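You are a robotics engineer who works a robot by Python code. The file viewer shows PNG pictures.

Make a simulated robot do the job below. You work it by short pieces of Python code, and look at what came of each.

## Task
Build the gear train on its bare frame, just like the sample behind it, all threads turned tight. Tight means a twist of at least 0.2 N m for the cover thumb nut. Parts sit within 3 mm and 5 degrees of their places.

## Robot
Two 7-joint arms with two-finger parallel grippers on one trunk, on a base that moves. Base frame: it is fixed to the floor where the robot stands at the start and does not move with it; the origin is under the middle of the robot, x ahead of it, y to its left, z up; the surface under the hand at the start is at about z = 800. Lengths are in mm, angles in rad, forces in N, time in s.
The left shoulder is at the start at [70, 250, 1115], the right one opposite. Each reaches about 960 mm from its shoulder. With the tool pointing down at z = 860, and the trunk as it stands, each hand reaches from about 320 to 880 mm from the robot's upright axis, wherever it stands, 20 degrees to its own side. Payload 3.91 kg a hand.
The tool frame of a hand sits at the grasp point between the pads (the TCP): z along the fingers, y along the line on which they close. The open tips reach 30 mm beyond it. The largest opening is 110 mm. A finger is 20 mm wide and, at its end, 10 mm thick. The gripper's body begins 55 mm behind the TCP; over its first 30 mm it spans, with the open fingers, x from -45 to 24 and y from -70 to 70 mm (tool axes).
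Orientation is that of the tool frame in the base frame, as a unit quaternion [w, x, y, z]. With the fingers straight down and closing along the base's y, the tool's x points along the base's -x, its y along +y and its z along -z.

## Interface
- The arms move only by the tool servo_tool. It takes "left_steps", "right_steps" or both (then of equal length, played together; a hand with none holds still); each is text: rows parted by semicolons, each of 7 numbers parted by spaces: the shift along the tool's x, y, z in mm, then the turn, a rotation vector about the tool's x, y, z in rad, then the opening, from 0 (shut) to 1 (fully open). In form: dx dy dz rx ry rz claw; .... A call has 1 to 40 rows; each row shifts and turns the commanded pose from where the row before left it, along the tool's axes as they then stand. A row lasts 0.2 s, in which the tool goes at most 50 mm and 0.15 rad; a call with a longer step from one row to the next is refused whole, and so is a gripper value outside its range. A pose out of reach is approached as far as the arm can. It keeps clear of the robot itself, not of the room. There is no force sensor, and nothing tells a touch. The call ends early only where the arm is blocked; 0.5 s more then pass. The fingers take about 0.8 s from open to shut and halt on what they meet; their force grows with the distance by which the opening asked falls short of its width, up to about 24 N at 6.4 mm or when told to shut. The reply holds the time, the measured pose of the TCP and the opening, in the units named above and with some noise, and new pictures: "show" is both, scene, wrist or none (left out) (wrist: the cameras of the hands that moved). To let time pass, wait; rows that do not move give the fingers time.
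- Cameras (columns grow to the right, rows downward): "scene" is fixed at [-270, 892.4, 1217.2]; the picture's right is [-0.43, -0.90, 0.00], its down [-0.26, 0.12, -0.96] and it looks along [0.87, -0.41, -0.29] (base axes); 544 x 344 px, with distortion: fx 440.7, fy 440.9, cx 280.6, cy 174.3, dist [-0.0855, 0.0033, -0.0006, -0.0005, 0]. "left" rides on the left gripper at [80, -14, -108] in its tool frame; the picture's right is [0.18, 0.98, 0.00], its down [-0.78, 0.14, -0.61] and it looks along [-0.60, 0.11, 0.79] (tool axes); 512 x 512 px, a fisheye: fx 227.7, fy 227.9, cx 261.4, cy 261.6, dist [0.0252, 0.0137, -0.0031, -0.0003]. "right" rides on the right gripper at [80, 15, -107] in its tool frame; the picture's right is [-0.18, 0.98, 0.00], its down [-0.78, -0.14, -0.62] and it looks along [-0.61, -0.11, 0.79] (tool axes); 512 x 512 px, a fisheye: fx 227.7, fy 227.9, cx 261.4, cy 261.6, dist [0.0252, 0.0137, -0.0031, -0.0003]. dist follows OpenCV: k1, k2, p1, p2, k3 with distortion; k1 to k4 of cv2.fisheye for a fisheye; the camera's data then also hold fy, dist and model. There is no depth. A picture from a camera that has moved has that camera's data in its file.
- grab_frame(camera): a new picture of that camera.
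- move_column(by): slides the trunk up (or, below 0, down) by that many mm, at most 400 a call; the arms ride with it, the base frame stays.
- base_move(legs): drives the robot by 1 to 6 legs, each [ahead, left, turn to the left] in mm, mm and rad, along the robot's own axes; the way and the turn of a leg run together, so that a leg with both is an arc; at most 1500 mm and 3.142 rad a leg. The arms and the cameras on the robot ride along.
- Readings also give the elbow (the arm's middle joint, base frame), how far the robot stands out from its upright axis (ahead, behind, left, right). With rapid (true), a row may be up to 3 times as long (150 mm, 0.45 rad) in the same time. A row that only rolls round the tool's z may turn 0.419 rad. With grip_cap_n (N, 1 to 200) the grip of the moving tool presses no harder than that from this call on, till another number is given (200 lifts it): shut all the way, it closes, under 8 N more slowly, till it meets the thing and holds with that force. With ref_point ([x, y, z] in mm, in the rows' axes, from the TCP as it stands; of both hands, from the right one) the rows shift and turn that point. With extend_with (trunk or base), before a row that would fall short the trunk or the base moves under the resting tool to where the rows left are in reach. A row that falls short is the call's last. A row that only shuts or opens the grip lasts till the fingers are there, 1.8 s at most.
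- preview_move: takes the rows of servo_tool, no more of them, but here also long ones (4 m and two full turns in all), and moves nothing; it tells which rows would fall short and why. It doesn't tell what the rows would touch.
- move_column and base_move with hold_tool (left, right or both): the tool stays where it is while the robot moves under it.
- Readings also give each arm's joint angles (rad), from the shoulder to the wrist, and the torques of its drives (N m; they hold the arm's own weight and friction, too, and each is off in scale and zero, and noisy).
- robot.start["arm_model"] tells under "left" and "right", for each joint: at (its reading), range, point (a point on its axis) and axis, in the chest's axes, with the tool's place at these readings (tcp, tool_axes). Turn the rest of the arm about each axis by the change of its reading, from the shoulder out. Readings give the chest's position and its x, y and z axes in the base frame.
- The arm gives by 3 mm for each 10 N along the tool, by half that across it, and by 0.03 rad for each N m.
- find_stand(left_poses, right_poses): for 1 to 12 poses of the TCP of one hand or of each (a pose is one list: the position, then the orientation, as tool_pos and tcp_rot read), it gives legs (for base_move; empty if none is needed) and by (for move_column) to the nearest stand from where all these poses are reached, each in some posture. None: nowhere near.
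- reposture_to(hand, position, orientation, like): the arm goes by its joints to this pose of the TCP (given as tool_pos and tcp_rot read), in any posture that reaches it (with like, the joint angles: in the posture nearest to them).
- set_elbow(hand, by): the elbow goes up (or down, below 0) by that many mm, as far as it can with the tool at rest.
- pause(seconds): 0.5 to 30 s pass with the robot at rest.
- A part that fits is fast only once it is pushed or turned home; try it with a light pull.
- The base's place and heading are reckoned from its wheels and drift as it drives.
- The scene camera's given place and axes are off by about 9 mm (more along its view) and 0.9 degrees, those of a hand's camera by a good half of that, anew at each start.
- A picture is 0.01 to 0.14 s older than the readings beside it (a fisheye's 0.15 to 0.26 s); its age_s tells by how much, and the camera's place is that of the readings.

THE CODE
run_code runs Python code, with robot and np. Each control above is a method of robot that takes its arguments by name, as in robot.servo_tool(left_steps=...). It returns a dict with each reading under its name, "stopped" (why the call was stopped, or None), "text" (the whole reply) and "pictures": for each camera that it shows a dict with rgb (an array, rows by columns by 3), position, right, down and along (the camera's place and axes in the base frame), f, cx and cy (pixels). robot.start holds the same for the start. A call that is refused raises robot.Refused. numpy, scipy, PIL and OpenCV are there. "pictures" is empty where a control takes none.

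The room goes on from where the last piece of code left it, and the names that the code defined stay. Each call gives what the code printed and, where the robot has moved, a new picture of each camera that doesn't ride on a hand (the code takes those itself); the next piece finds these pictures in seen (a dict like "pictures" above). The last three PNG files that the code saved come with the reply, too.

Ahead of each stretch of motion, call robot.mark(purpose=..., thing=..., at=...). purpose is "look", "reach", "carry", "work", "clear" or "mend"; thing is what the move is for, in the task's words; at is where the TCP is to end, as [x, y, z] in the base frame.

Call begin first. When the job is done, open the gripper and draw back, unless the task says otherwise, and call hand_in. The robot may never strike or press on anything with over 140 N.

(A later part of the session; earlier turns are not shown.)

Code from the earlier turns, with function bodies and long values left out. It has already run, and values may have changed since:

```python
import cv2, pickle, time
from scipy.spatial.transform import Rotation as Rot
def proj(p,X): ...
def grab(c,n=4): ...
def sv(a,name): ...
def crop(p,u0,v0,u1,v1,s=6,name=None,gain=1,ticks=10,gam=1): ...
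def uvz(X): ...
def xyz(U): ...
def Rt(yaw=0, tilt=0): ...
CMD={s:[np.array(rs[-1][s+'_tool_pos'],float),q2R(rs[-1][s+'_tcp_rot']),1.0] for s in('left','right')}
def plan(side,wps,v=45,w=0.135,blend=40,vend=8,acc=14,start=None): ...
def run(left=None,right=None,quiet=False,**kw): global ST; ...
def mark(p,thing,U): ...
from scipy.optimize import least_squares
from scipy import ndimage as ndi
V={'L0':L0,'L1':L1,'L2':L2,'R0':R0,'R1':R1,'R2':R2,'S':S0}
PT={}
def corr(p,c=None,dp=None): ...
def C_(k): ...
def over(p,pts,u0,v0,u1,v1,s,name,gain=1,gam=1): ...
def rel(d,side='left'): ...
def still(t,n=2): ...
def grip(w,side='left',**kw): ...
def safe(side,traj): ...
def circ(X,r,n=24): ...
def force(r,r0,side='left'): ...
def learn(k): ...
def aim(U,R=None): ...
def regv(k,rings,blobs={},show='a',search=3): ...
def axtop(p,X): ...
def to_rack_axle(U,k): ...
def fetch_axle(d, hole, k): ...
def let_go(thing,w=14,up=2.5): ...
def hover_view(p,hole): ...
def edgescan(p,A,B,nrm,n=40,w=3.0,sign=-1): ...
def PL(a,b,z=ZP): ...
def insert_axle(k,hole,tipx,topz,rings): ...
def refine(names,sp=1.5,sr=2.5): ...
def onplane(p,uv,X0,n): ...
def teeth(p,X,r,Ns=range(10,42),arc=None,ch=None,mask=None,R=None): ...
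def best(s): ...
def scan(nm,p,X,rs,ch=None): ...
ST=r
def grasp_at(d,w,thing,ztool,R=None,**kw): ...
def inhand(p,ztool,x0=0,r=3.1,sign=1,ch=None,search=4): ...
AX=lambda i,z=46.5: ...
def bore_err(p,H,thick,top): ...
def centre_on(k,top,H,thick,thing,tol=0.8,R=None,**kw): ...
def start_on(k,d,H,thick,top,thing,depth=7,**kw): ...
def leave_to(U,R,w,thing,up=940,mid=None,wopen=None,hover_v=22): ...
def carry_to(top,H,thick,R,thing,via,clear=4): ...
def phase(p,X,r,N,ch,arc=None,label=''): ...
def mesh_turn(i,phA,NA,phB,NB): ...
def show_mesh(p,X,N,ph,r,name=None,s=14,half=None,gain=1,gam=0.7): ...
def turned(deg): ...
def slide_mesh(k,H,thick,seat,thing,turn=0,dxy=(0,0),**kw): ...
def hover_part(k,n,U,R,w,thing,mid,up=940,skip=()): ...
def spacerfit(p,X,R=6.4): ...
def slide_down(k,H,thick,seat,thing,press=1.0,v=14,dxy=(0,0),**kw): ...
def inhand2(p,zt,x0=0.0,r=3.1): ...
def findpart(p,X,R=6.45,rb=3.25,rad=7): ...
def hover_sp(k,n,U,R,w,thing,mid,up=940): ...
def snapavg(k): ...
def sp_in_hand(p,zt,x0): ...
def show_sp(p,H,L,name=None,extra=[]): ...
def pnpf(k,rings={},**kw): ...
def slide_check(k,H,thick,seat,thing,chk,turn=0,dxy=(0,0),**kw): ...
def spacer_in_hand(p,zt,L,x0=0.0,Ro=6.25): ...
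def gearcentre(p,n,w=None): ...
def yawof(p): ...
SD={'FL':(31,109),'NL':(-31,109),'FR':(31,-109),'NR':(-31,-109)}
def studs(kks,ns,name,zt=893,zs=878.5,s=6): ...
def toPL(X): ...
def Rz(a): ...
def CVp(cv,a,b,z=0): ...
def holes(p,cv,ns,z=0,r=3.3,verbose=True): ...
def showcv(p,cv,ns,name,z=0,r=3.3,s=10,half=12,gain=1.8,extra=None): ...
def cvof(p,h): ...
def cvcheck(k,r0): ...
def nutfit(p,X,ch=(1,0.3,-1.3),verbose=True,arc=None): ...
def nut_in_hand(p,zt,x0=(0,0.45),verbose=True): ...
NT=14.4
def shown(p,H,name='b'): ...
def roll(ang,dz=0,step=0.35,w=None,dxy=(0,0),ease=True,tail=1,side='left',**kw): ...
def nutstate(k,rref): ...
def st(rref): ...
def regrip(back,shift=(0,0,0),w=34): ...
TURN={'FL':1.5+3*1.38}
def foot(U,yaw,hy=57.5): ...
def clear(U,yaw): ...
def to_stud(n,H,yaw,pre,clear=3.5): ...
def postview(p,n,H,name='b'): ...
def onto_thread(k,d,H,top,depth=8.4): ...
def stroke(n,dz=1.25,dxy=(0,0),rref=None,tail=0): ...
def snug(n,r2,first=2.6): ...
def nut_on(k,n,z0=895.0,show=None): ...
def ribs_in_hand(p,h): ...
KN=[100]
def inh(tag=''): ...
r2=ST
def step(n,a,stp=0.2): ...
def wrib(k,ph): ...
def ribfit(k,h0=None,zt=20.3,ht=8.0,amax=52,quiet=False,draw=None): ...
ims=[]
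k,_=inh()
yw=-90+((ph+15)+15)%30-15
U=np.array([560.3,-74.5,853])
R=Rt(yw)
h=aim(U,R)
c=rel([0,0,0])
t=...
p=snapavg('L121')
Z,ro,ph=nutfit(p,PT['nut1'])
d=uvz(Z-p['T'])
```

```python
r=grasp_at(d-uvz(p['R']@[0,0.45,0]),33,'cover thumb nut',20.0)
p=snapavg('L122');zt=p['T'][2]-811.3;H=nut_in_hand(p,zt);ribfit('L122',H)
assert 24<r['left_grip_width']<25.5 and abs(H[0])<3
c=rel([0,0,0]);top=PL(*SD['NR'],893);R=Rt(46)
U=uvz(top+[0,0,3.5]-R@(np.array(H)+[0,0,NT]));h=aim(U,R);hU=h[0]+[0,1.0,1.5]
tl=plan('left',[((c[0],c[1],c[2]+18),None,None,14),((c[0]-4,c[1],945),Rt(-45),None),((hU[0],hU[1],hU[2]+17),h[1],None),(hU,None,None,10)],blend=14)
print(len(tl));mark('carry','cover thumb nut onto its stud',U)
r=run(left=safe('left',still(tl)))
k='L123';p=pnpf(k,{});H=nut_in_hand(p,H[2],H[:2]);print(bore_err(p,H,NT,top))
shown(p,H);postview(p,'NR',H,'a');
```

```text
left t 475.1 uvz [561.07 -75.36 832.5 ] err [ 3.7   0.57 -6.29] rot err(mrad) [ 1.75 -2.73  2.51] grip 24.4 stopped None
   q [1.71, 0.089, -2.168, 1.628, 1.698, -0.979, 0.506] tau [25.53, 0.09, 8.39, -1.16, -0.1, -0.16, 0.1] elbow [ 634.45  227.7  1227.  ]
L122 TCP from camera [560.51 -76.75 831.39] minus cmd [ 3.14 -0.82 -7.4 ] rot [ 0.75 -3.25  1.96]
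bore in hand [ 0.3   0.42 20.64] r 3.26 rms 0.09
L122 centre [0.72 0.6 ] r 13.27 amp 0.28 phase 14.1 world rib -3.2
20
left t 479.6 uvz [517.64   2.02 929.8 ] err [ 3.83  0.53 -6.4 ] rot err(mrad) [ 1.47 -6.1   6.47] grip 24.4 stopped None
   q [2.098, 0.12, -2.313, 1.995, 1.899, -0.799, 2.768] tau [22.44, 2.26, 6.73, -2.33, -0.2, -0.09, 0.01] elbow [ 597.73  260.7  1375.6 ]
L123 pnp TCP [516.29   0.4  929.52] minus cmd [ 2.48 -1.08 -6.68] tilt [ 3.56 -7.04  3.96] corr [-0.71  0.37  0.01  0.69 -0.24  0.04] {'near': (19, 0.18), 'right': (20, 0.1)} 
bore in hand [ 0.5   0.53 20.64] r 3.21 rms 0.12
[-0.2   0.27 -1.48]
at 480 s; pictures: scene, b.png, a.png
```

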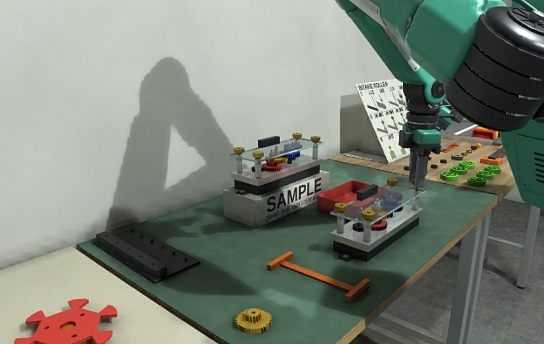

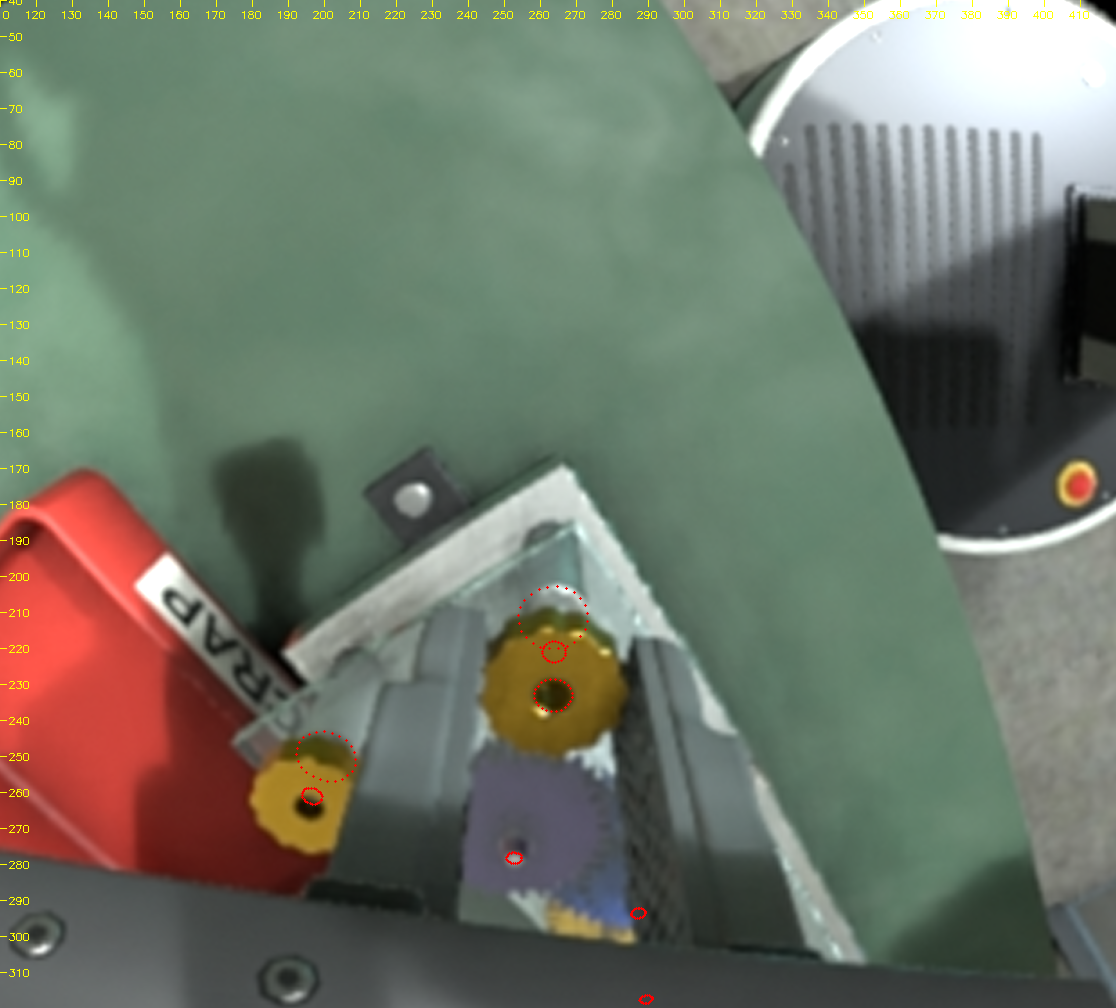

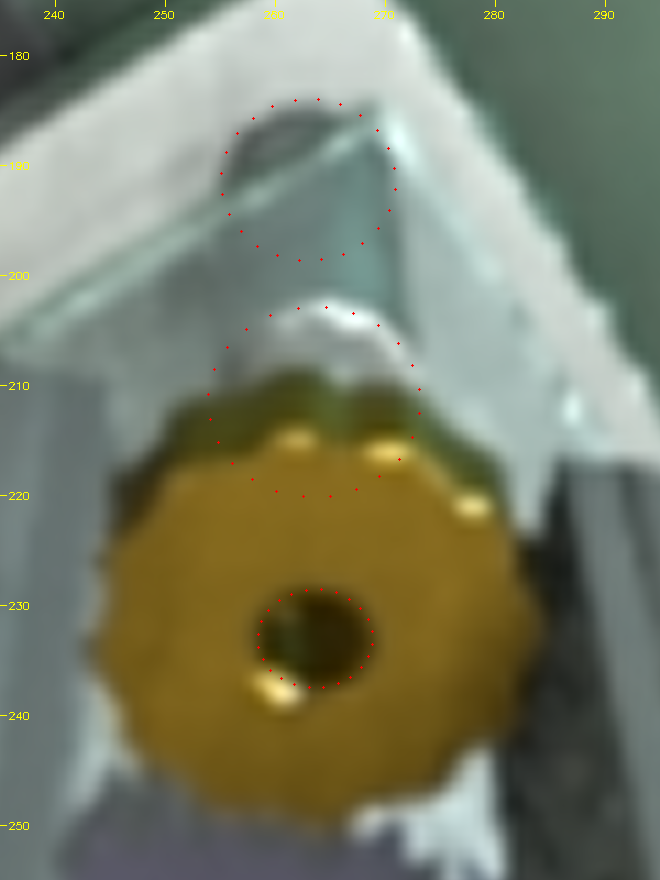

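```python
d=bore_err(p,H,NT,top)*[0.5,0.5,1];r0=ST
mark('work','cover thumb nut onto its stud',rel([d[0],d[1],d[2]-8.2]))
r=run(left=still(plan('left',[(rel([d[0],d[1],d[2]-2]),None,None,3),(rel([d[0],d[1],d[2]-5]),turned(-15),None,30),(rel([d[0],d[1],d[2]-8.2]),None,None,3)],v=20,vend=2,blend=0.4)),quiet=True)
k='L124';p=pnpf(k,{});e_=bore_err(p,H,NT,top);F=force(r,r0);h2=nut_in_hand(p,H[2],H[:2]);print('force',F,'bore to top',e_,ST['left_joint angles']);ribfit(k,h2)
KN[0]=125
if e_[2]>5.8 and -10<F[2]<-1.5:
    H=h2;mark('work','cover thumb nut: screw tight',rel([0,0,-3]))
    stroke('NR',dz=0.9,rref=r0,tail=2);k,_=inh('end');ribfit(k);nut_on(k,'NR',899)
```

```text
L124 pnp TCP [515.9    0.74 921.36] minus cmd [ 2.19 -0.88 -5.17] tilt [ 1.76 -7.01  3.31] corr [ 0.51 -0.98 -0.17 -0.11 -0.35  1.37] {'near': (40, 0.11), 'right': (15, 0.06)} 
bore in hand [ 0.71  0.44 20.64] r 3.29 rms 0.34
force [ 2.1  -0.07 -5.3 ] bore to top [ 0.18 -0.25  6.68] [2.066, 0.134, -2.3, 1.993, 1.857, -0.813, 2.525]
L124 centre [0.65 0.38] r 12.10 amp 0.29 phase 15.7 world rib -14.8
t 484.6 z 920.3 cmd 925.6 q7 -2.81 tau7 0.05 F [ 1.07 -1.8  -0.89] grip 24.4 None
    L125 end bore [0.72 0.44] phase 15.5 amp 0.30
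L125 centre [0.78 0.16] r 11.74 amp 0.28 phase 15.3 world rib 6.5
L125 NR top z 899.6 side miss 0.47 in hand [ 0.34  0.52 20.93] TCP [515.57   0.94 920.53] rib 6.9 amp 0.35; yaw 82.8; closing axis 15.9 past a rib (15 is square)
at 485 s; pictures: scene
```

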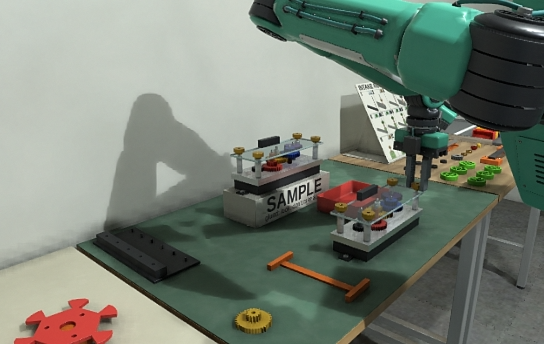

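```python
for i,dzr in enumerate((1.0,0.0,0.2)):
    r=regrip(np.radians(329.5),(0,0,dzr));st(r0);r2=ST;k,_=inh('start');ribfit(k)
    tq=stroke('NR',dz=0.95,rref=r2,tail=2);k,_=inh('end');ribfit(k)
    if tq<-0.08: break
nut_on(k,'NR',897);print(TURN,ST['left_joint angles'])
```

```text
t 489.2 z 920.3 cmd 926.6 q7 2.87 tau7 0.02 F [ 1.98 -1.96 -0.66] grip 25.2 None
    L126 start bore [0.87 0.64] phase 16.2 amp 0.30
L126 centre [0.77 0.1 ] r 11.97 amp 0.33 phase 14.2 world rib 7.1
t 492.9 z 919.1 cmd 925.7 q7 -2.79 tau7 0.01 F [0.99 4.62 3.39] grip 24.8 None
    L127 end bore [-0.93  0.33] phase 8.3 amp 0.23
L127 centre [-0.5   0.39] r 11.84 amp 0.36 phase 8.0 world rib 14.5
t 497.5 z 918.1 cmd 925.7 q7 2.90 tau7 0.10 F [ 1.58 -1.25 -0.74] grip 25.1 None
    L128 start bore [-0.44  0.78] phase 8.5 amp 0.35
L128 centre [-0.39  0.39] r 12.23 amp 0.29 phase 6.9 world rib -14.8
t 501.2 z 917.5 cmd 924.7 q7 -2.80 tau7 0.03 F [1.58 0.07 4.  ] grip 25.1 None
    L129 end bore [-0.74  0.62] phase 8.7 amp 0.37
L129 centre [-0.35  0.55] r 12.00 amp 0.35 phase 8.3 world rib 13.8
t 505.8 z 916.7 cmd 924.9 q7 2.90 tau7 0.05 F [ 1.81 -1.21  0.01] grip 24.6 None
    L130 start bore [0.28 0.73] phase 9.4 amp 0.37
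L130 centre [0.21 0.44] r 12.22 amp 0.33 phase 8.6 world rib 13.0
t 509.5 z 916.4 cmd 924.0 q7 -2.81 tau7 0.00 F [0.11 3.55 5.41] grip 24.6 None
    L131 end bore [-1.25  0.65] phase 3.8 amp 0.32
L131 centre [-0.74  0.67] r 12.08 amp 0.37 phase 3.3 world rib -11.8
L131 NR top z 897.4 side miss 0.12 in hand [ 0.11  0.37 18.07] TCP [515.8    0.74 915.49] rib -11.0 amp 0.33; yaw 82.2; closing axis 3.2 past a rib (15 is square)
{'FL': 27.87999999999999, 'NL': np.float64(28.847173063162586), 'FR': 25.654999999999998, 'NR': np.float64(22.652173063162575)} [1.812, 0.297, -2.04, 1.991, 1.634, -1.114, -2.806]
at 510 s; pictures: scene
```

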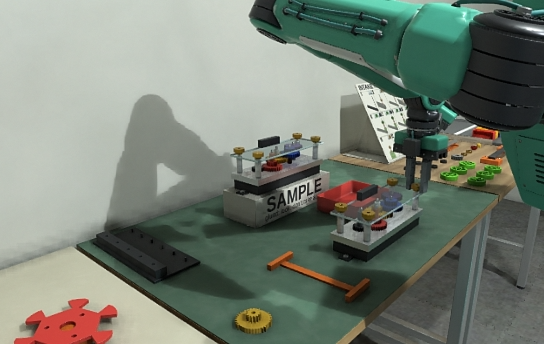

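```python
r=regrip(np.radians(252),(0,0,1.2));st(r0);r2=ST;k,_=inh('start');c_,ph,w0=ribfit(k)
ang=1287.0+((-11.8-w0+15)%30-15);REC=[]
def stepN(a,stp):
    global ang,ph,c_
    roll(a,0.15*a if ang<1435 else 0,step=stp,tail=2,ease=a>1);tq=st(r2)
    k='L%d'%KN[0];KN[0]+=1;V[k]=grab('left',4);V[k]['cmd']=[np.copy(x) for x in CMD['left']]
    c_,ph2,w=ribfit(k,c_);sl=(ph-ph2+10)%30-10;ang+=np.degrees(a)-sl;ph=ph2;REC.append((ang,w,0.055-tq,sl,ph));return 0.055-tq,sl
stepN(2.3,0.35)
for i in range(12):
    tq,sl=stepN(0.12 if REC[-1][2]<0.1 else 0.07,0.06)
    if len(REC)>3 and sum(x[3] for x in REC[-2:])>6.0 and REC[-1][2]>0.1: break
print(np.array(REC))
```

```text
t 513.3 z 916.9 cmd 925.2 q7 1.58 tau7 0.04 F [-0.14  5.16  3.43] grip 24.9 None
    L132 start bore [0.1  0.55] phase 15.0 amp 0.41
L132 centre [-0.18  0.38] r 12.41 amp 0.34 phase 15.6 world rib -12.1
t 515.6 z 916.5 cmd 924.8 q7 -0.71 tau7 0.07 F [ 5.17 -1.97  3.95] grip 24.9 None
L133 centre [-0.59  0.3 ] r 12.73 amp 0.31 phase 14.3 world rib 7.5
t 516.4 z 916.5 cmd 924.8 q7 -0.82 tau7 0.04 F [ 4.78 -2.17  3.19] grip 24.9 None
L134 centre [-0.87  0.25] r 12.83 amp 0.27 phase 12.2 world rib 2.7
t 517.3 z 916.5 cmd 924.8 q7 -0.94 tau7 0.00 F [ 2.41 -3.32  4.48] grip 24.9 None
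L135 centre [-0.84  0.19] r 12.67 amp 0.27 phase 13.3 world rib -5.3
t 518.2 z 917.2 cmd 924.8 q7 -1.06 tau7 0.00 F [ 1.1  -2.31  1.58] grip 24.8 None
L136 centre [-2.01  0.44] r 12.89 amp 0.27 phase 8.6 world rib -7.5
t 519.1 z 915.4 cmd 924.8 q7 -1.19 tau7 0.00 F [ 1.24 -1.15  2.19] grip 24.7 None
L137 centre [-2.62  0.5 ] r 12.96 amp 0.34 phase 4.9 world rib -10.6
t 520.0 z 915.5 cmd 924.8 q7 -1.30 tau7 -0.07 F [ 0.05 -3.08  4.34] grip 24.7 None
L138 centre [-2.35  0.66] r 12.64 amp 0.26 phase 6.2 world rib 11.2
t 520.9 z 915.5 cmd 924.8 q7 -1.37 tau7 -0.06 F [ 0.19 -2.71  3.02] grip 24.7 None
L139 centre [-2.6   0.53] r 12.75 amp 0.25 phase 6.9 world rib 6.5
t 521.8 z 915.5 cmd 924.8 q7 -1.44 tau7 -0.13 F [-0.93 -2.46  1.62] grip 24.7 None
L140 centre [-2.92  1.02] r 12.92 amp 0.31 phase 4.1 world rib 5.3
t 522.7 z 915.5 cmd 924.8 q7 -1.51 tau7 -0.14 F [-1.25 -2.21  1.37] grip 24.7 None
L141 centre [-3.29  0.69] r 12.94 amp 0.37 phase 2.8 world rib 2.6
t 523.6 z 916.5 cmd 924.8 q7 -1.58 tau7 -0.12 F [0.94 0.46 2.33] grip 24.7 None
L142 centre [-3.91  0.6 ] r 12.93 amp 0.31 phase 29.5 world rib 1.8
t 524.5 z 916.6 cmd 924.8 q7 -1.64 tau7 -0.02 F [-1.07  1.18  3.18] grip 24.8 None
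L143 centre [-3.77  0.52] r 12.85 amp 0.23 phase 25.4 world rib 1.9
t 525.4 z 916.8 cmd 924.8 q7 -1.76 tau7 -0.10 F [-1.39  0.96  3.06] grip 24.7 None
L144 centre [-3.46  0.55] r 12.74 amp 0.24 phase 18.4 world rib 2.1
[[1417.74    7.46   -0.02    1.31   14.3 ]
 [1422.53    2.67    0.01    2.09   12.21]
 [1430.5    -5.3     0.06   -1.1    13.31]
 [1432.71   -7.51    0.06    4.66    8.64]
 [1435.8   -10.6     0.06    3.78    4.86]
 [1444.     11.2     0.12   -1.32    6.18]
 [1448.68    6.52    0.11   -0.67    6.85]
 [1449.94    5.26    0.18    2.75    4.1 ]
 [1452.6     2.6     0.2     1.35    2.75]
 [1453.39    1.81    0.17    3.23   29.52]
 [1453.29    1.91    0.07    4.11   25.42]
 [1453.14    2.06    0.15    7.03   18.39]]
at 525 s; pictures: scene
```

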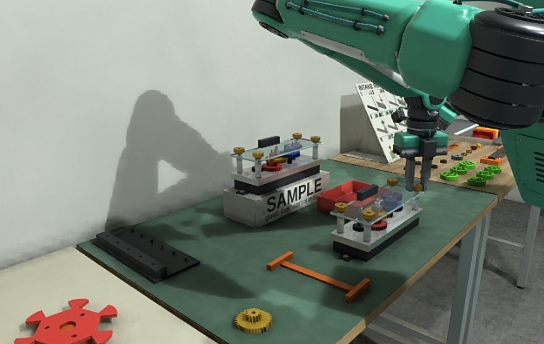

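```python
def twist(a,stp,tail=2,ease=False):
    global ang,ph,c_
    w0=REC[-1][1];roll(a,0,step=stp,tail=tail,ease=ease);tq=st(r2)
    k='L%d'%KN[0];KN[0]+=1;V[k]=grab('left',6);V[k]['cmd']=[np.copy(x) for x in CMD['left']]
    ims=[];c_,ph,w=ribfit(k,c_,draw=ims);sv(ims[0],'a');ang+=(w0-w+8)%30-8;REC.append((ang,w,0.055-tq,0,ph));print('past the seat %.1f'%(ang-1440))
twist(1.08,0.4)
```

```text
t 526.5 z 917.6 cmd 924.8 q7 -2.85 tau7 -0.15 F [ 2.1  -4.43  0.7 ] grip 24.9 None
L145 centre [-0.05  0.27] r 11.83 amp 0.36 phase 21.7 world rib -3.1
past the seat 18.3
at 527 s; pictures: scene, a.png
```

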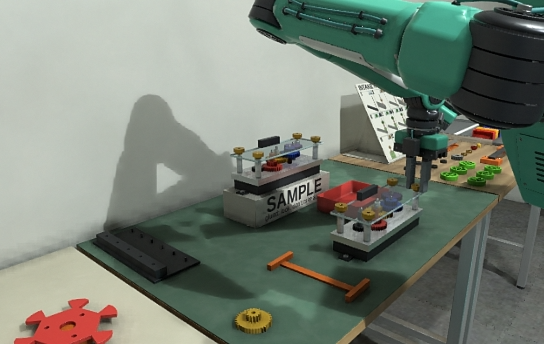

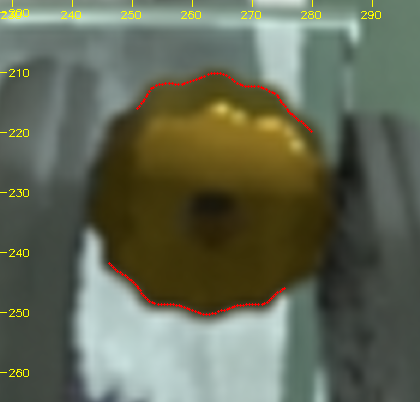

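```python
for kk in ['L75','L86cs','L100','L99cs','L124']: ribfit(kk)
r=regrip(np.radians(120+23.5),(0,0,0),w=33);st(r0);r2=ST
twist(2.46,0.41)
```

```text
L75 centre [-1.22  0.06] r 12.44 amp 0.24 phase 15.2 world rib 14.6
L86cs centre [-0.71 -0.15] r 12.40 amp 0.26 phase 14.3 world rib 11.4
L100 centre [ 0.42 -0.04] r 12.32 amp 0.29 phase 21.2 world rib 4.7
L99cs centre [ 0.41 -0.04] r 12.33 amp 0.29 phase 21.3 world rib 4.7
L124 centre [0.66 0.39] r 12.11 amp 0.29 phase 15.7 world rib -14.8
t 529.9 z 917.3 cmd 924.8 q7 -0.36 tau7 0.01 F [-1.2  -2.    4.17] grip 24.9 None
t 531.8 z 916.4 cmd 924.8 q7 -2.82 tau7 -0.06 F [ 3.72  1.49 -2.56] grip 25.1 None
L146 centre [0.4  0.33] r 11.86 amp 0.32 phase 25.0 world rib -3.8
past the seat 19.0
at 532 s; pictures: scene, a.png
```

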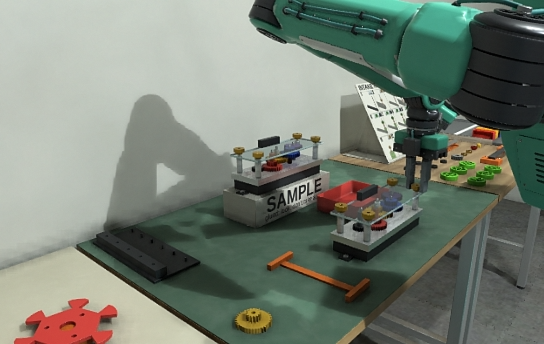

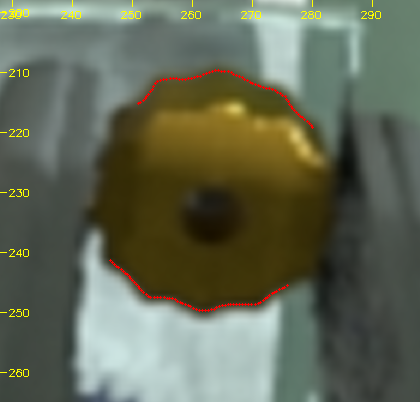

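```python
def visit(n,off,zt,back):
    """open, step over to the nut on stud n while winding the wrist back, and stop astride it"""
    mark('clear','cover thumb nut',rel([0,0,0]));grip(36,quiet=True)
    c=rel([0,0,0]);U=uvz(PL(*SD[n],916.8));T=U-np.array(off);R0_=CMD['left'][1];Rb=lambda f:R0_@Rot.from_rotvec([0,0,-back*f]).as_matrix()
    mark('reach','cover thumb nut',U)
    t=plan('left',[((c[0],c[1],zt),Rb(0.15),None,16),((T[0],T[1],zt),Rb(0.85),None,40),(T,Rb(1),None,10)],w=0.3,blend=6,vend=4)
    r=run(left=safe('left',still(t)))
    k='L%d'%KN[0];KN[0]+=1;p,Y,ph=nut_on(k,n,896.3)
    over(p,[circ(PL(*SD[n],896.3),3.2),circ(PL(*SD[n],896.3),12.7)],205,180,325,280,7,'b',1.2)
    return k,p
k,p=visit('FR',(2.9,-1.0,-6.8),943,1.9)
```

```text
Traceback (most recent call last):
  File "code179", line 11, in <module>
    k,p=visit('FR',(2.9,-1.0,-6.8),943,1.9)
        ~~~~~^^^^^^^^^^^^^^^^^^^^^^^^^^^^^^
  File "code179", line 7, in visit
    r=run(left=safe('left',still(t)))
  File "code8", line 60, in run
    r=robot.servo_tool(**a,**kw);ST=r
Refused: row 1 steps farther than a row can; nothing moved
at 532 s; pictures: scene
```

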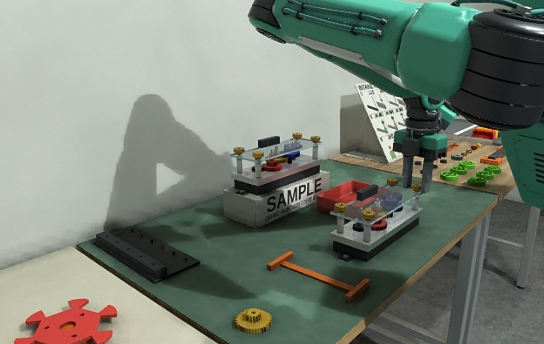

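```python
def visit(n,off,zt,back,opened=False):
    if not opened: mark('clear','cover thumb nut',rel([0,0,0]));grip(36,quiet=True)
    c=rel([0,0,0]);U=uvz(PL(*SD[n],916.8));T=U-np.array(off);R0_=CMD['left'][1];Rb=lambda f:R0_@Rot.from_rotvec([0,0,-back*f]).as_matrix()
    mark('reach','cover thumb nut',U)
    t=plan('left',[((c[0],c[1],zt),Rb(0.2),None,16),((T[0],T[1],zt),Rb(0.8),None,40),(T,Rb(1),None,10)],w=0.14,blend=6,vend=4)
    r=run(left=safe('left',still(t)))
    k='L%d'%KN[0];KN[0]+=1;p,Y,ph=nut_on(k,n,896.3)
    over(p,[circ(PL(*SD[n],896.3),3.2),circ(PL(*SD[n],896.3),12.7)],205,180,325,280,7,'b',1.2)
    return k,p
k,p=visit('FR',(2.9,-1.0,-6.8),943,1.8,opened=True)
```

```text
left t 535.7 uvz [577.6    1.18 916.8 ] err [ 3.1  -0.09 -6.8 ] rot err(mrad) [ 2.17 -4.46  1.64] grip 35.9 stopped None
   q [1.861, 0.318, -2.119, 1.871, 1.723, -1.066, -1.203] tau [23.74, -0.37, 8.86, -1.69, -0.12, -0.18, 0.02] elbow [ 646.71  320.91 1286.9 ]
L147 FR top z 897.4 side miss 1.15 in hand [-0.61  2.89 18.69] TCP [578.17   2.05 916.09] rib 13.4 amp 0.45; yaw -175.8; closing axis 20.9 past a rib (15 is square)
at 536 s; pictures: scene, b.png
```

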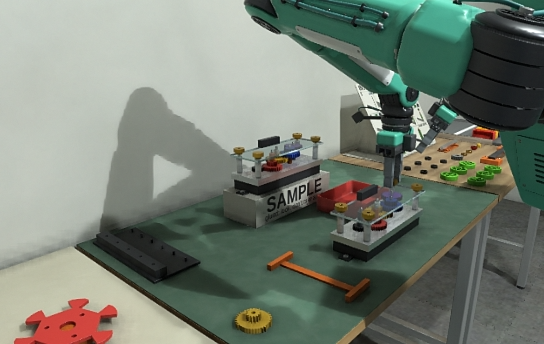

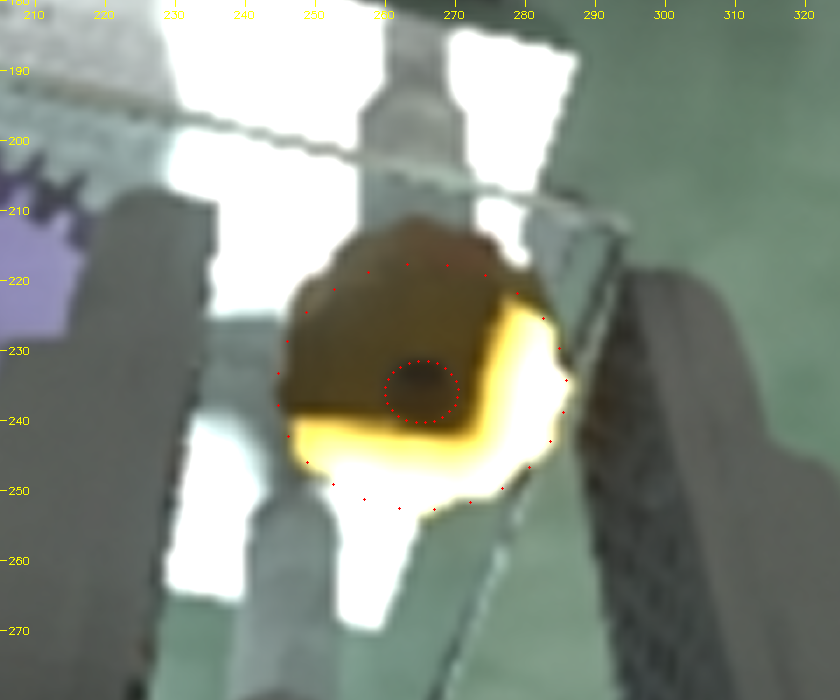

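```python
def final_twist(n,shift,before):
    global r2
    mark('work','cover thumb nut: last twist',rel([shift[0],shift[1],0]))
    p0,R0_,c0=CMD['left'];p1=p0+xyz([shift[0],shift[1],0])
    run(left=[(p1,R0_,30/110),(p1,R0_,0)],quiet=True);r2=ST
    a=min(ST['left_joint angles'][6]+2.86,2.05);a=0.41*int(a/0.41+0.02)
    roll(a,0,step=0.4105,tail=2,ease=False);st(r2)
    k='L%d'%KN[0];KN[0]+=1;V[k]=grab('left',6);V[k]['cmd']=[np.copy(x) for x in CMD['left']]
    ims=[];c_,ph,w=ribfit(k,draw=ims);sv(ims[0],'a');print(n,'went on by %.1f deg'%((before-w+8)%30-8))
final_twist('FR',(0.1,-1.1),-12.8)
k,p=visit('FL',(1.9,-0.2,-4.8),948,1.75)
```

```text
t 537.7 z 916.0 cmd 923.6 q7 -2.83 tau7 -0.12 F [-0.24  2.21  2.13] grip 24.6 None
L148 centre [-1.31  0.44] r 12.18 amp 0.32 phase 19.0 world rib 11.3
FR went on by 5.9 deg
left t 541.6 uvz [580.97 220.31 916.  ] err [ 4.03  1.85 -5.6 ] rot err(mrad) [-4.14 -5.7   1.88] grip 35.5 stopped None
   q [1.85, 0.955, -2.149, 2.283, 1.463, -1.197, -1.229] tau [16.2, -2.37, 6.64, 0.46, -0.19, -0.17, 0.01] elbow [ 613.62  564.68 1241.8 ]
L149 FL top z 895.7 side miss 0.12 in hand [-2.5   0.76 18.16] TCP [581.19 219.87 913.81] rib -11.1 amp 0.32; yaw -169.2; closing axis 21.8 past a rib (15 is square)
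at 542 s; pictures: scene, a.png, b.png
```

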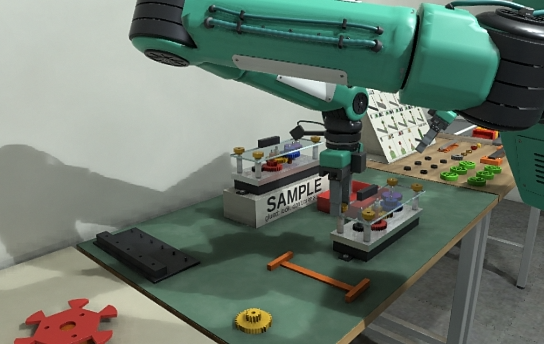

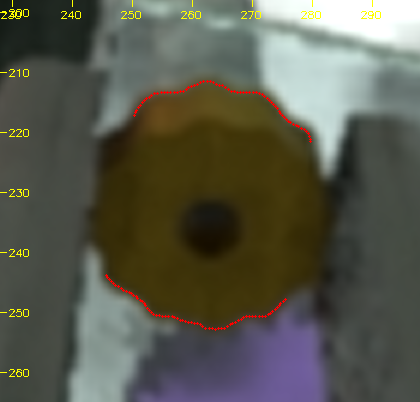

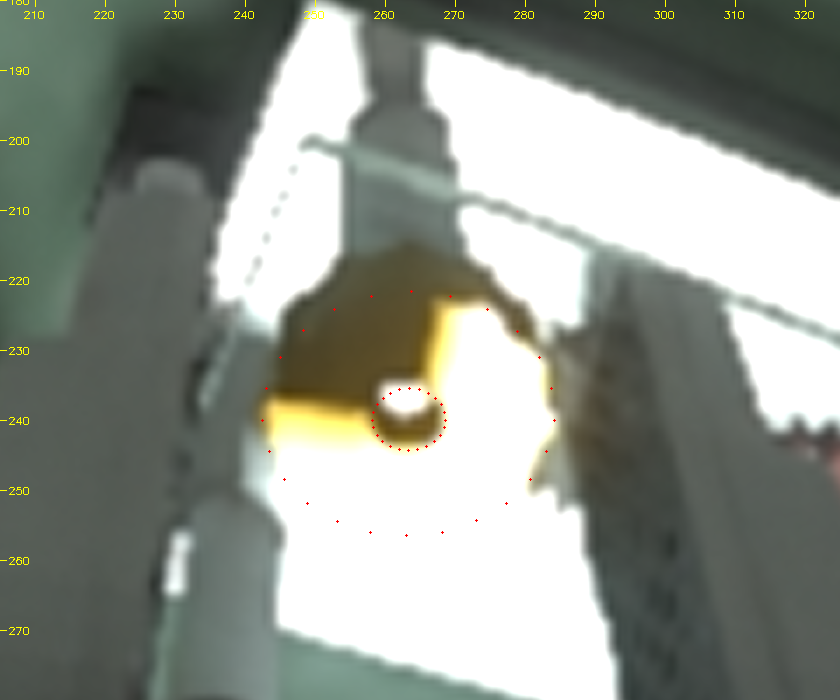

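```python
def final_twist(n,shift,before):
    global r2
    mark('work','cover thumb nut: last twist',rel(shift))
    p0,R0_,c0=CMD['left'];p1=p0+xyz(shift)
    run(left=[(p1,R0_,30/110),(p1,R0_,0)],quiet=True);r2=ST
    a=min(ST['left_joint angles'][6]+2.88,2.05);a=0.41*int(a/0.41+0.02)
    roll(a,0,step=0.4105,tail=2,ease=False);st(r2)
    k='L%d'%KN[0];KN[0]+=1;V[k]=grab('left',6);V[k]['cmd']=[np.copy(x) for x in CMD['left']]
    ims=[];c_,ph,w=ribfit(k,draw=ims);sv(ims[0],'a');print(n,'went on by %.1f deg'%((before-w+8)%30-8))
final_twist('FL',(-1.8,-0.7,1.6),-11.0)
k,p=visit('NL',(2.6,0.4,-6.0),942,1.65)
```

```text
t 544.1 z 915.1 cmd 923.2 q7 -2.84 tau7 -0.10 F [ 1.62 -1.09  3.54] grip 24.5 None
L150 centre [-1.97  0.55] r 12.21 amp 0.35 phase 19.6 world rib -13.0
FL went on by 2.0 deg
left t 547.8 uvz [516.51 219.69 916.4 ] err [ 2.27  1.42 -6.4 ] rot err(mrad) [ 1.59 -8.42  2.  ] grip 35.4 stopped None
   q [1.836, 0.906, -2.155, 2.442, 1.381, -1.206, -0.995] tau [15.8, -1.95, 6.53, 0.73, -0.1, -0.34, 0.09] elbow [ 623.23  546.45 1242.2 ]
L151 NL top z 896.7 side miss 0.58 in hand [-0.15  0.18 18.62] TCP [517.15 218.37 915.29] rib -10.4 amp 0.47; yaw -168.7; closing axis 21.6 past a rib (15 is square)
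at 548 s; pictures: scene, a.png, b.png
```

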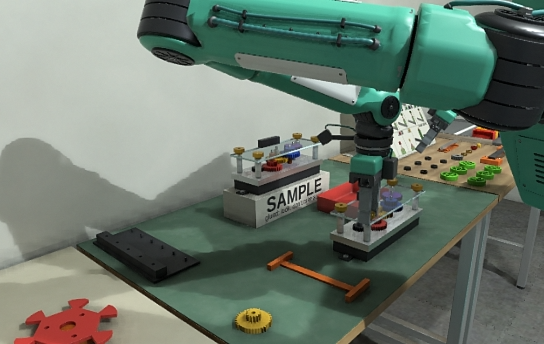

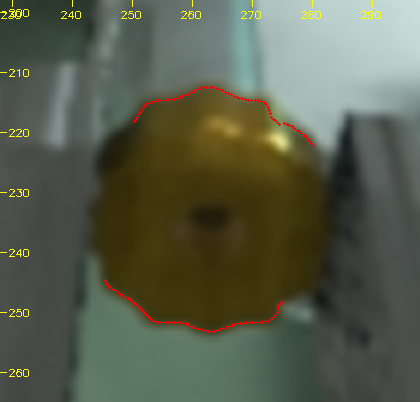

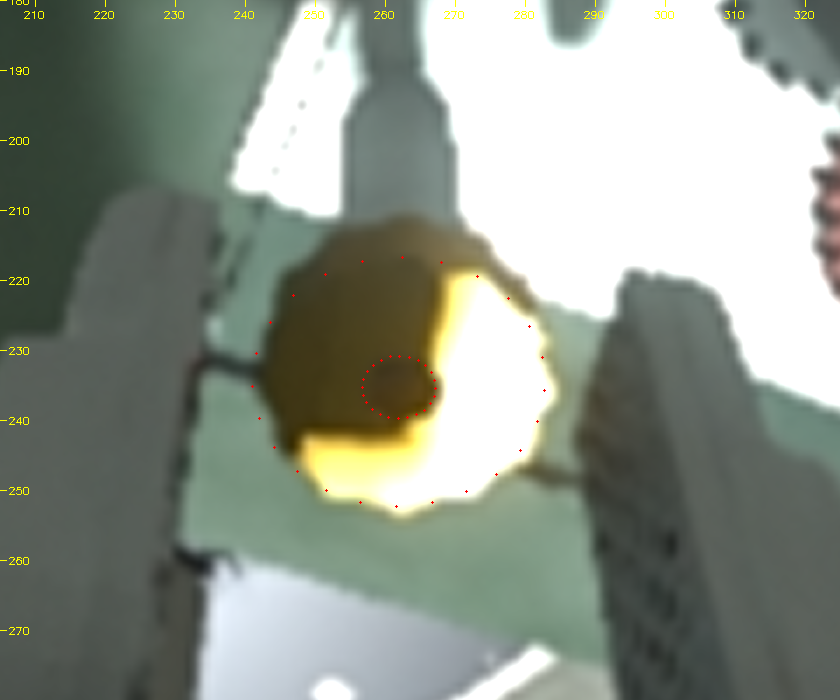

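```python
final_twist('NL',(0.2,0.3,0.8),-10.2)
```

```text
t 550.4 z 916.5 cmd 923.6 q7 -2.63 tau7 -0.03 F [ 0.39  4.78 -1.87] grip 24.8 None
L152 centre [-2.69  0.53] r 12.55 amp 0.30 phase 18.9 world rib -11.7
NL went on by 1.5 deg
at 550 s; pictures: scene, a.png
```

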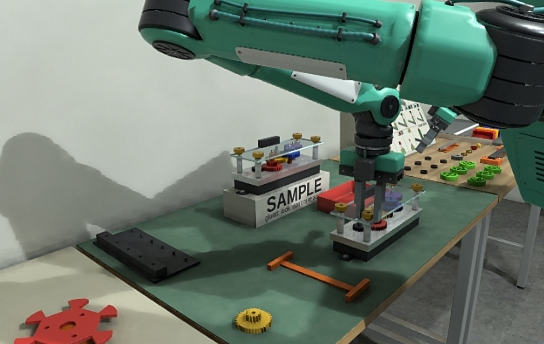

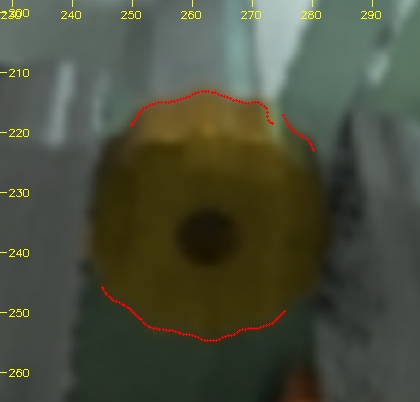

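```python
mark('clear','cover thumb nut',(535,215,1060));grip(37,quiet=True)
c=rel([0,0,0])
t=plan('left',[((c[0],c[1],950),None,None,20),((535,215,1065),None,110)],v=35,blend=15)
r=run(left=safe('left',still(t)))
p=pnpf('L153',{})
sv(cv2.resize(V['L153']['rgb'],None,fx=2,fy=2,interpolation=cv2.INTER_CUBIC),'a')
S=corr(grab('scene',10))
sv(np.hstack([crop(S,220,125,335,235,7,None,1.1),crop(S,320,165,435,275,7,None,1.1)]),'b')
q=corr(grab('right',8));sv(cv2.resize(q['rgb'],None,fx=2,fy=2,interpolation=cv2.INTER_CUBIC),'c')
```

```text
left t 552.8 uvz [ 535.62  217.24 1057.1 ] err [ 0.62  2.24 -7.9 ] rot err(mrad) [-3.34 -2.78  4.89] grip 109.8 stopped None
   q [2.152, 0.965, -1.993, 2.4, 1.84, -1.381, -2.817] tau [14.54, -6.04, 7.01, -2.86, -0.21, -0.06, 0.07] elbow [ 585.2   579.72 1311.  ]
L153 pnp TCP [ 535.49  214.79 1056.53] minus cmd [ 0.49 -0.21 -8.47] tilt [-3.5  -6.05  5.28] corr [ 0.68  0.81 -1.83 -0.13 -1.09  0.63] {'near': (38, 0.1), 'far': (22, 0.15), 'left': (8, 0.33)}
at 553 s; pictures: scene, a.png, b.png, c.png
```

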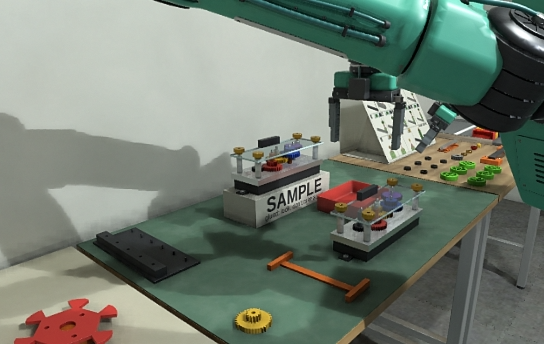

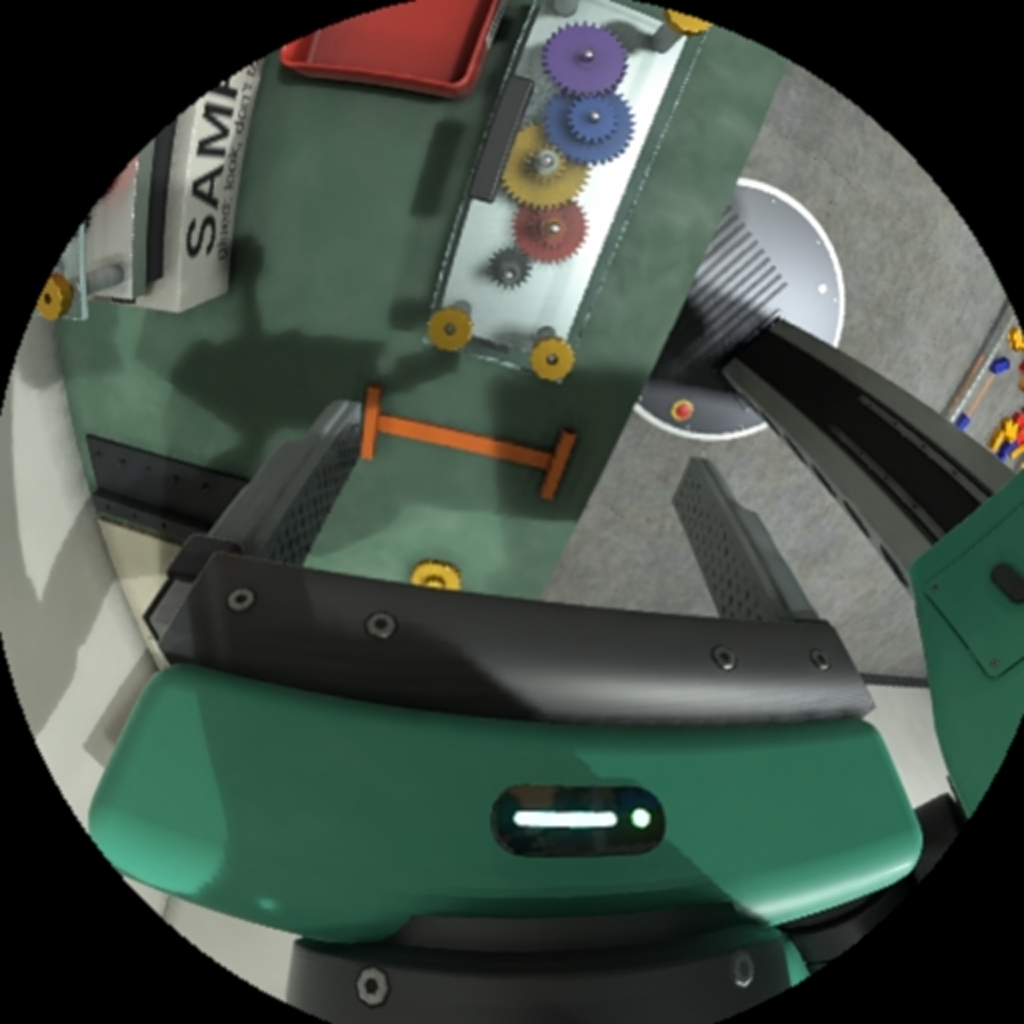

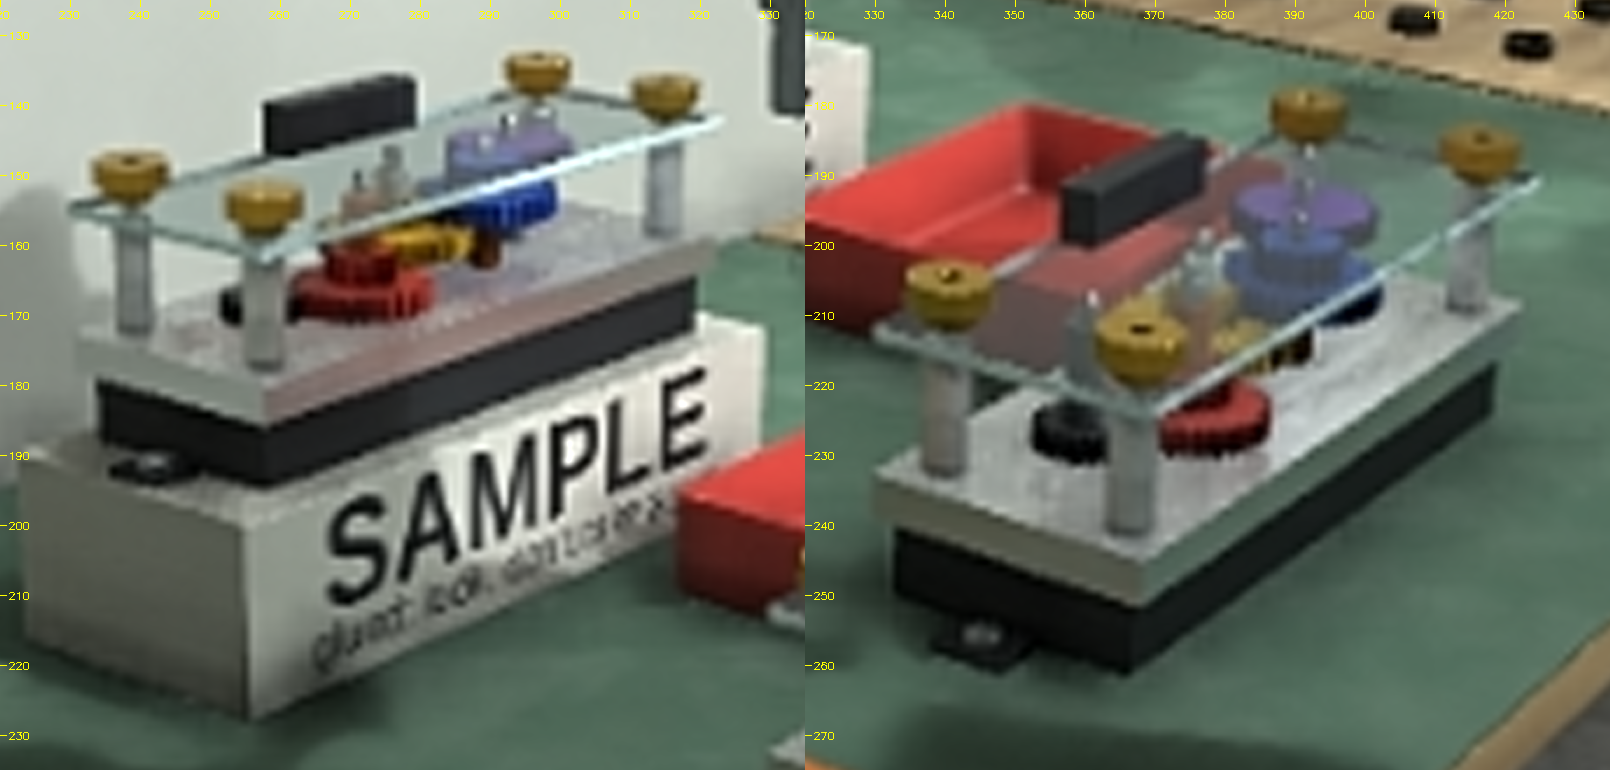

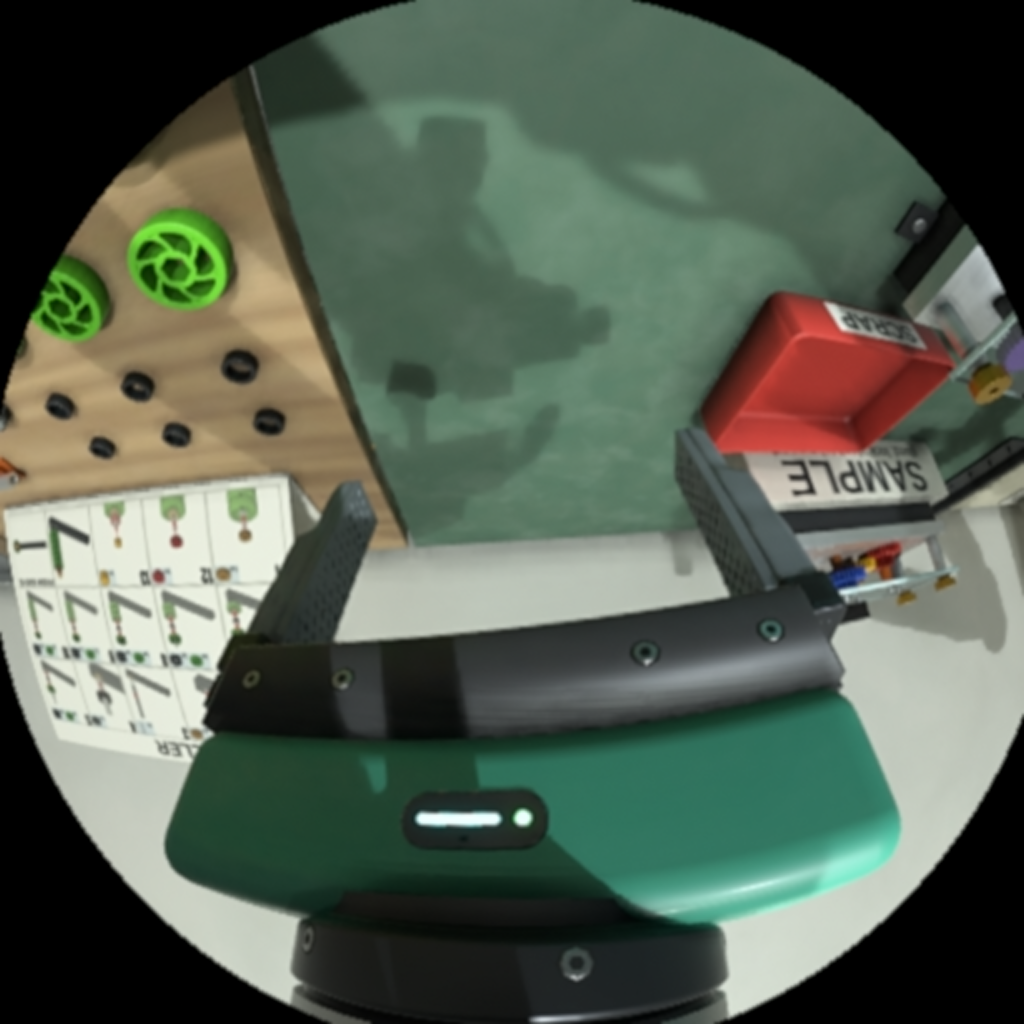

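```python
sc=np.mean([PT[n] for n in('sFL','sFR','sNL','sNR')],0);off=sc-PL(0,0,896.4);print(uvz(off))
def model(o):
    L=[circ(PL(*SD[n],896.3)+o,12.7) for n in SD]
    for i,z,rr in [(1,10,14),(2,10,26),(2,20,14),(3,20,26),(3,30,13.5),(4,30,25),(4,40,13),(5,40,24),(1,41,6),(2,41,6),(3,41,6)]: L.append(circ(AX(i,z)+o,rr))
    cs=[PL(45,125,882.5),PL(-45,125,882.5),PL(-45,-125,882.5),PL(45,-125,882.5)]
    L+=[np.linspace(cs[i],cs[(i+1)%4],25)+o for i in range(4)]
    L.append(np.linspace(PL(35,35,900),PL(35,-35,900),12)+o)
    return L
sv(np.hstack([over(S,model(off),225,125,330,195,8,None,1.1),over(S,model(0*off),325,172,430,242,8,None,1.1)]),'a')
p=C_('L153');over(p,model(0*off),200,0,370,200,5.5,'b',1.1)
for kk,n in [('L148','FR'),('L146','NR'),('L150','FL'),('L152','NL')]: nut_on(kk,n,896.3)
```

```text
[289.03  -1.87  70.87]
L148 FR top z 895.4 side miss 1.03 in hand [-0.19  0.31 18.25] TCP [576.77  -0.18 913.65] rib 14.3 amp 0.35; yaw 92.1; closing axis 17.8 past a rib (15 is square)
L146 NR top z 896.5 side miss 0.01 in hand [ 0.19  0.39 20.01] TCP [515.96   0.81 916.48] rib -3.8 amp 0.33; yaw 81.4; closing axis 25.2 past a rib (15 is square)
L150 FL top z 893.8 side miss 0.16 in hand [-0.96  0.4  21.54] TCP [579.16 217.41 915.37] rib -11.8 amp 0.26; yaw 97.2; closing axis 18.9 past a rib (15 is square)
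L152 NL top z 898.7 side miss 0.50 in hand [-9.92 -2.97 18.58] TCP [513.67 206.58 916.06] rib -8.2 amp 0.62; yaw 96.7; closing axis 14.9 past a rib (15 is square)
at 553 s; pictures: a.png, b.png
```

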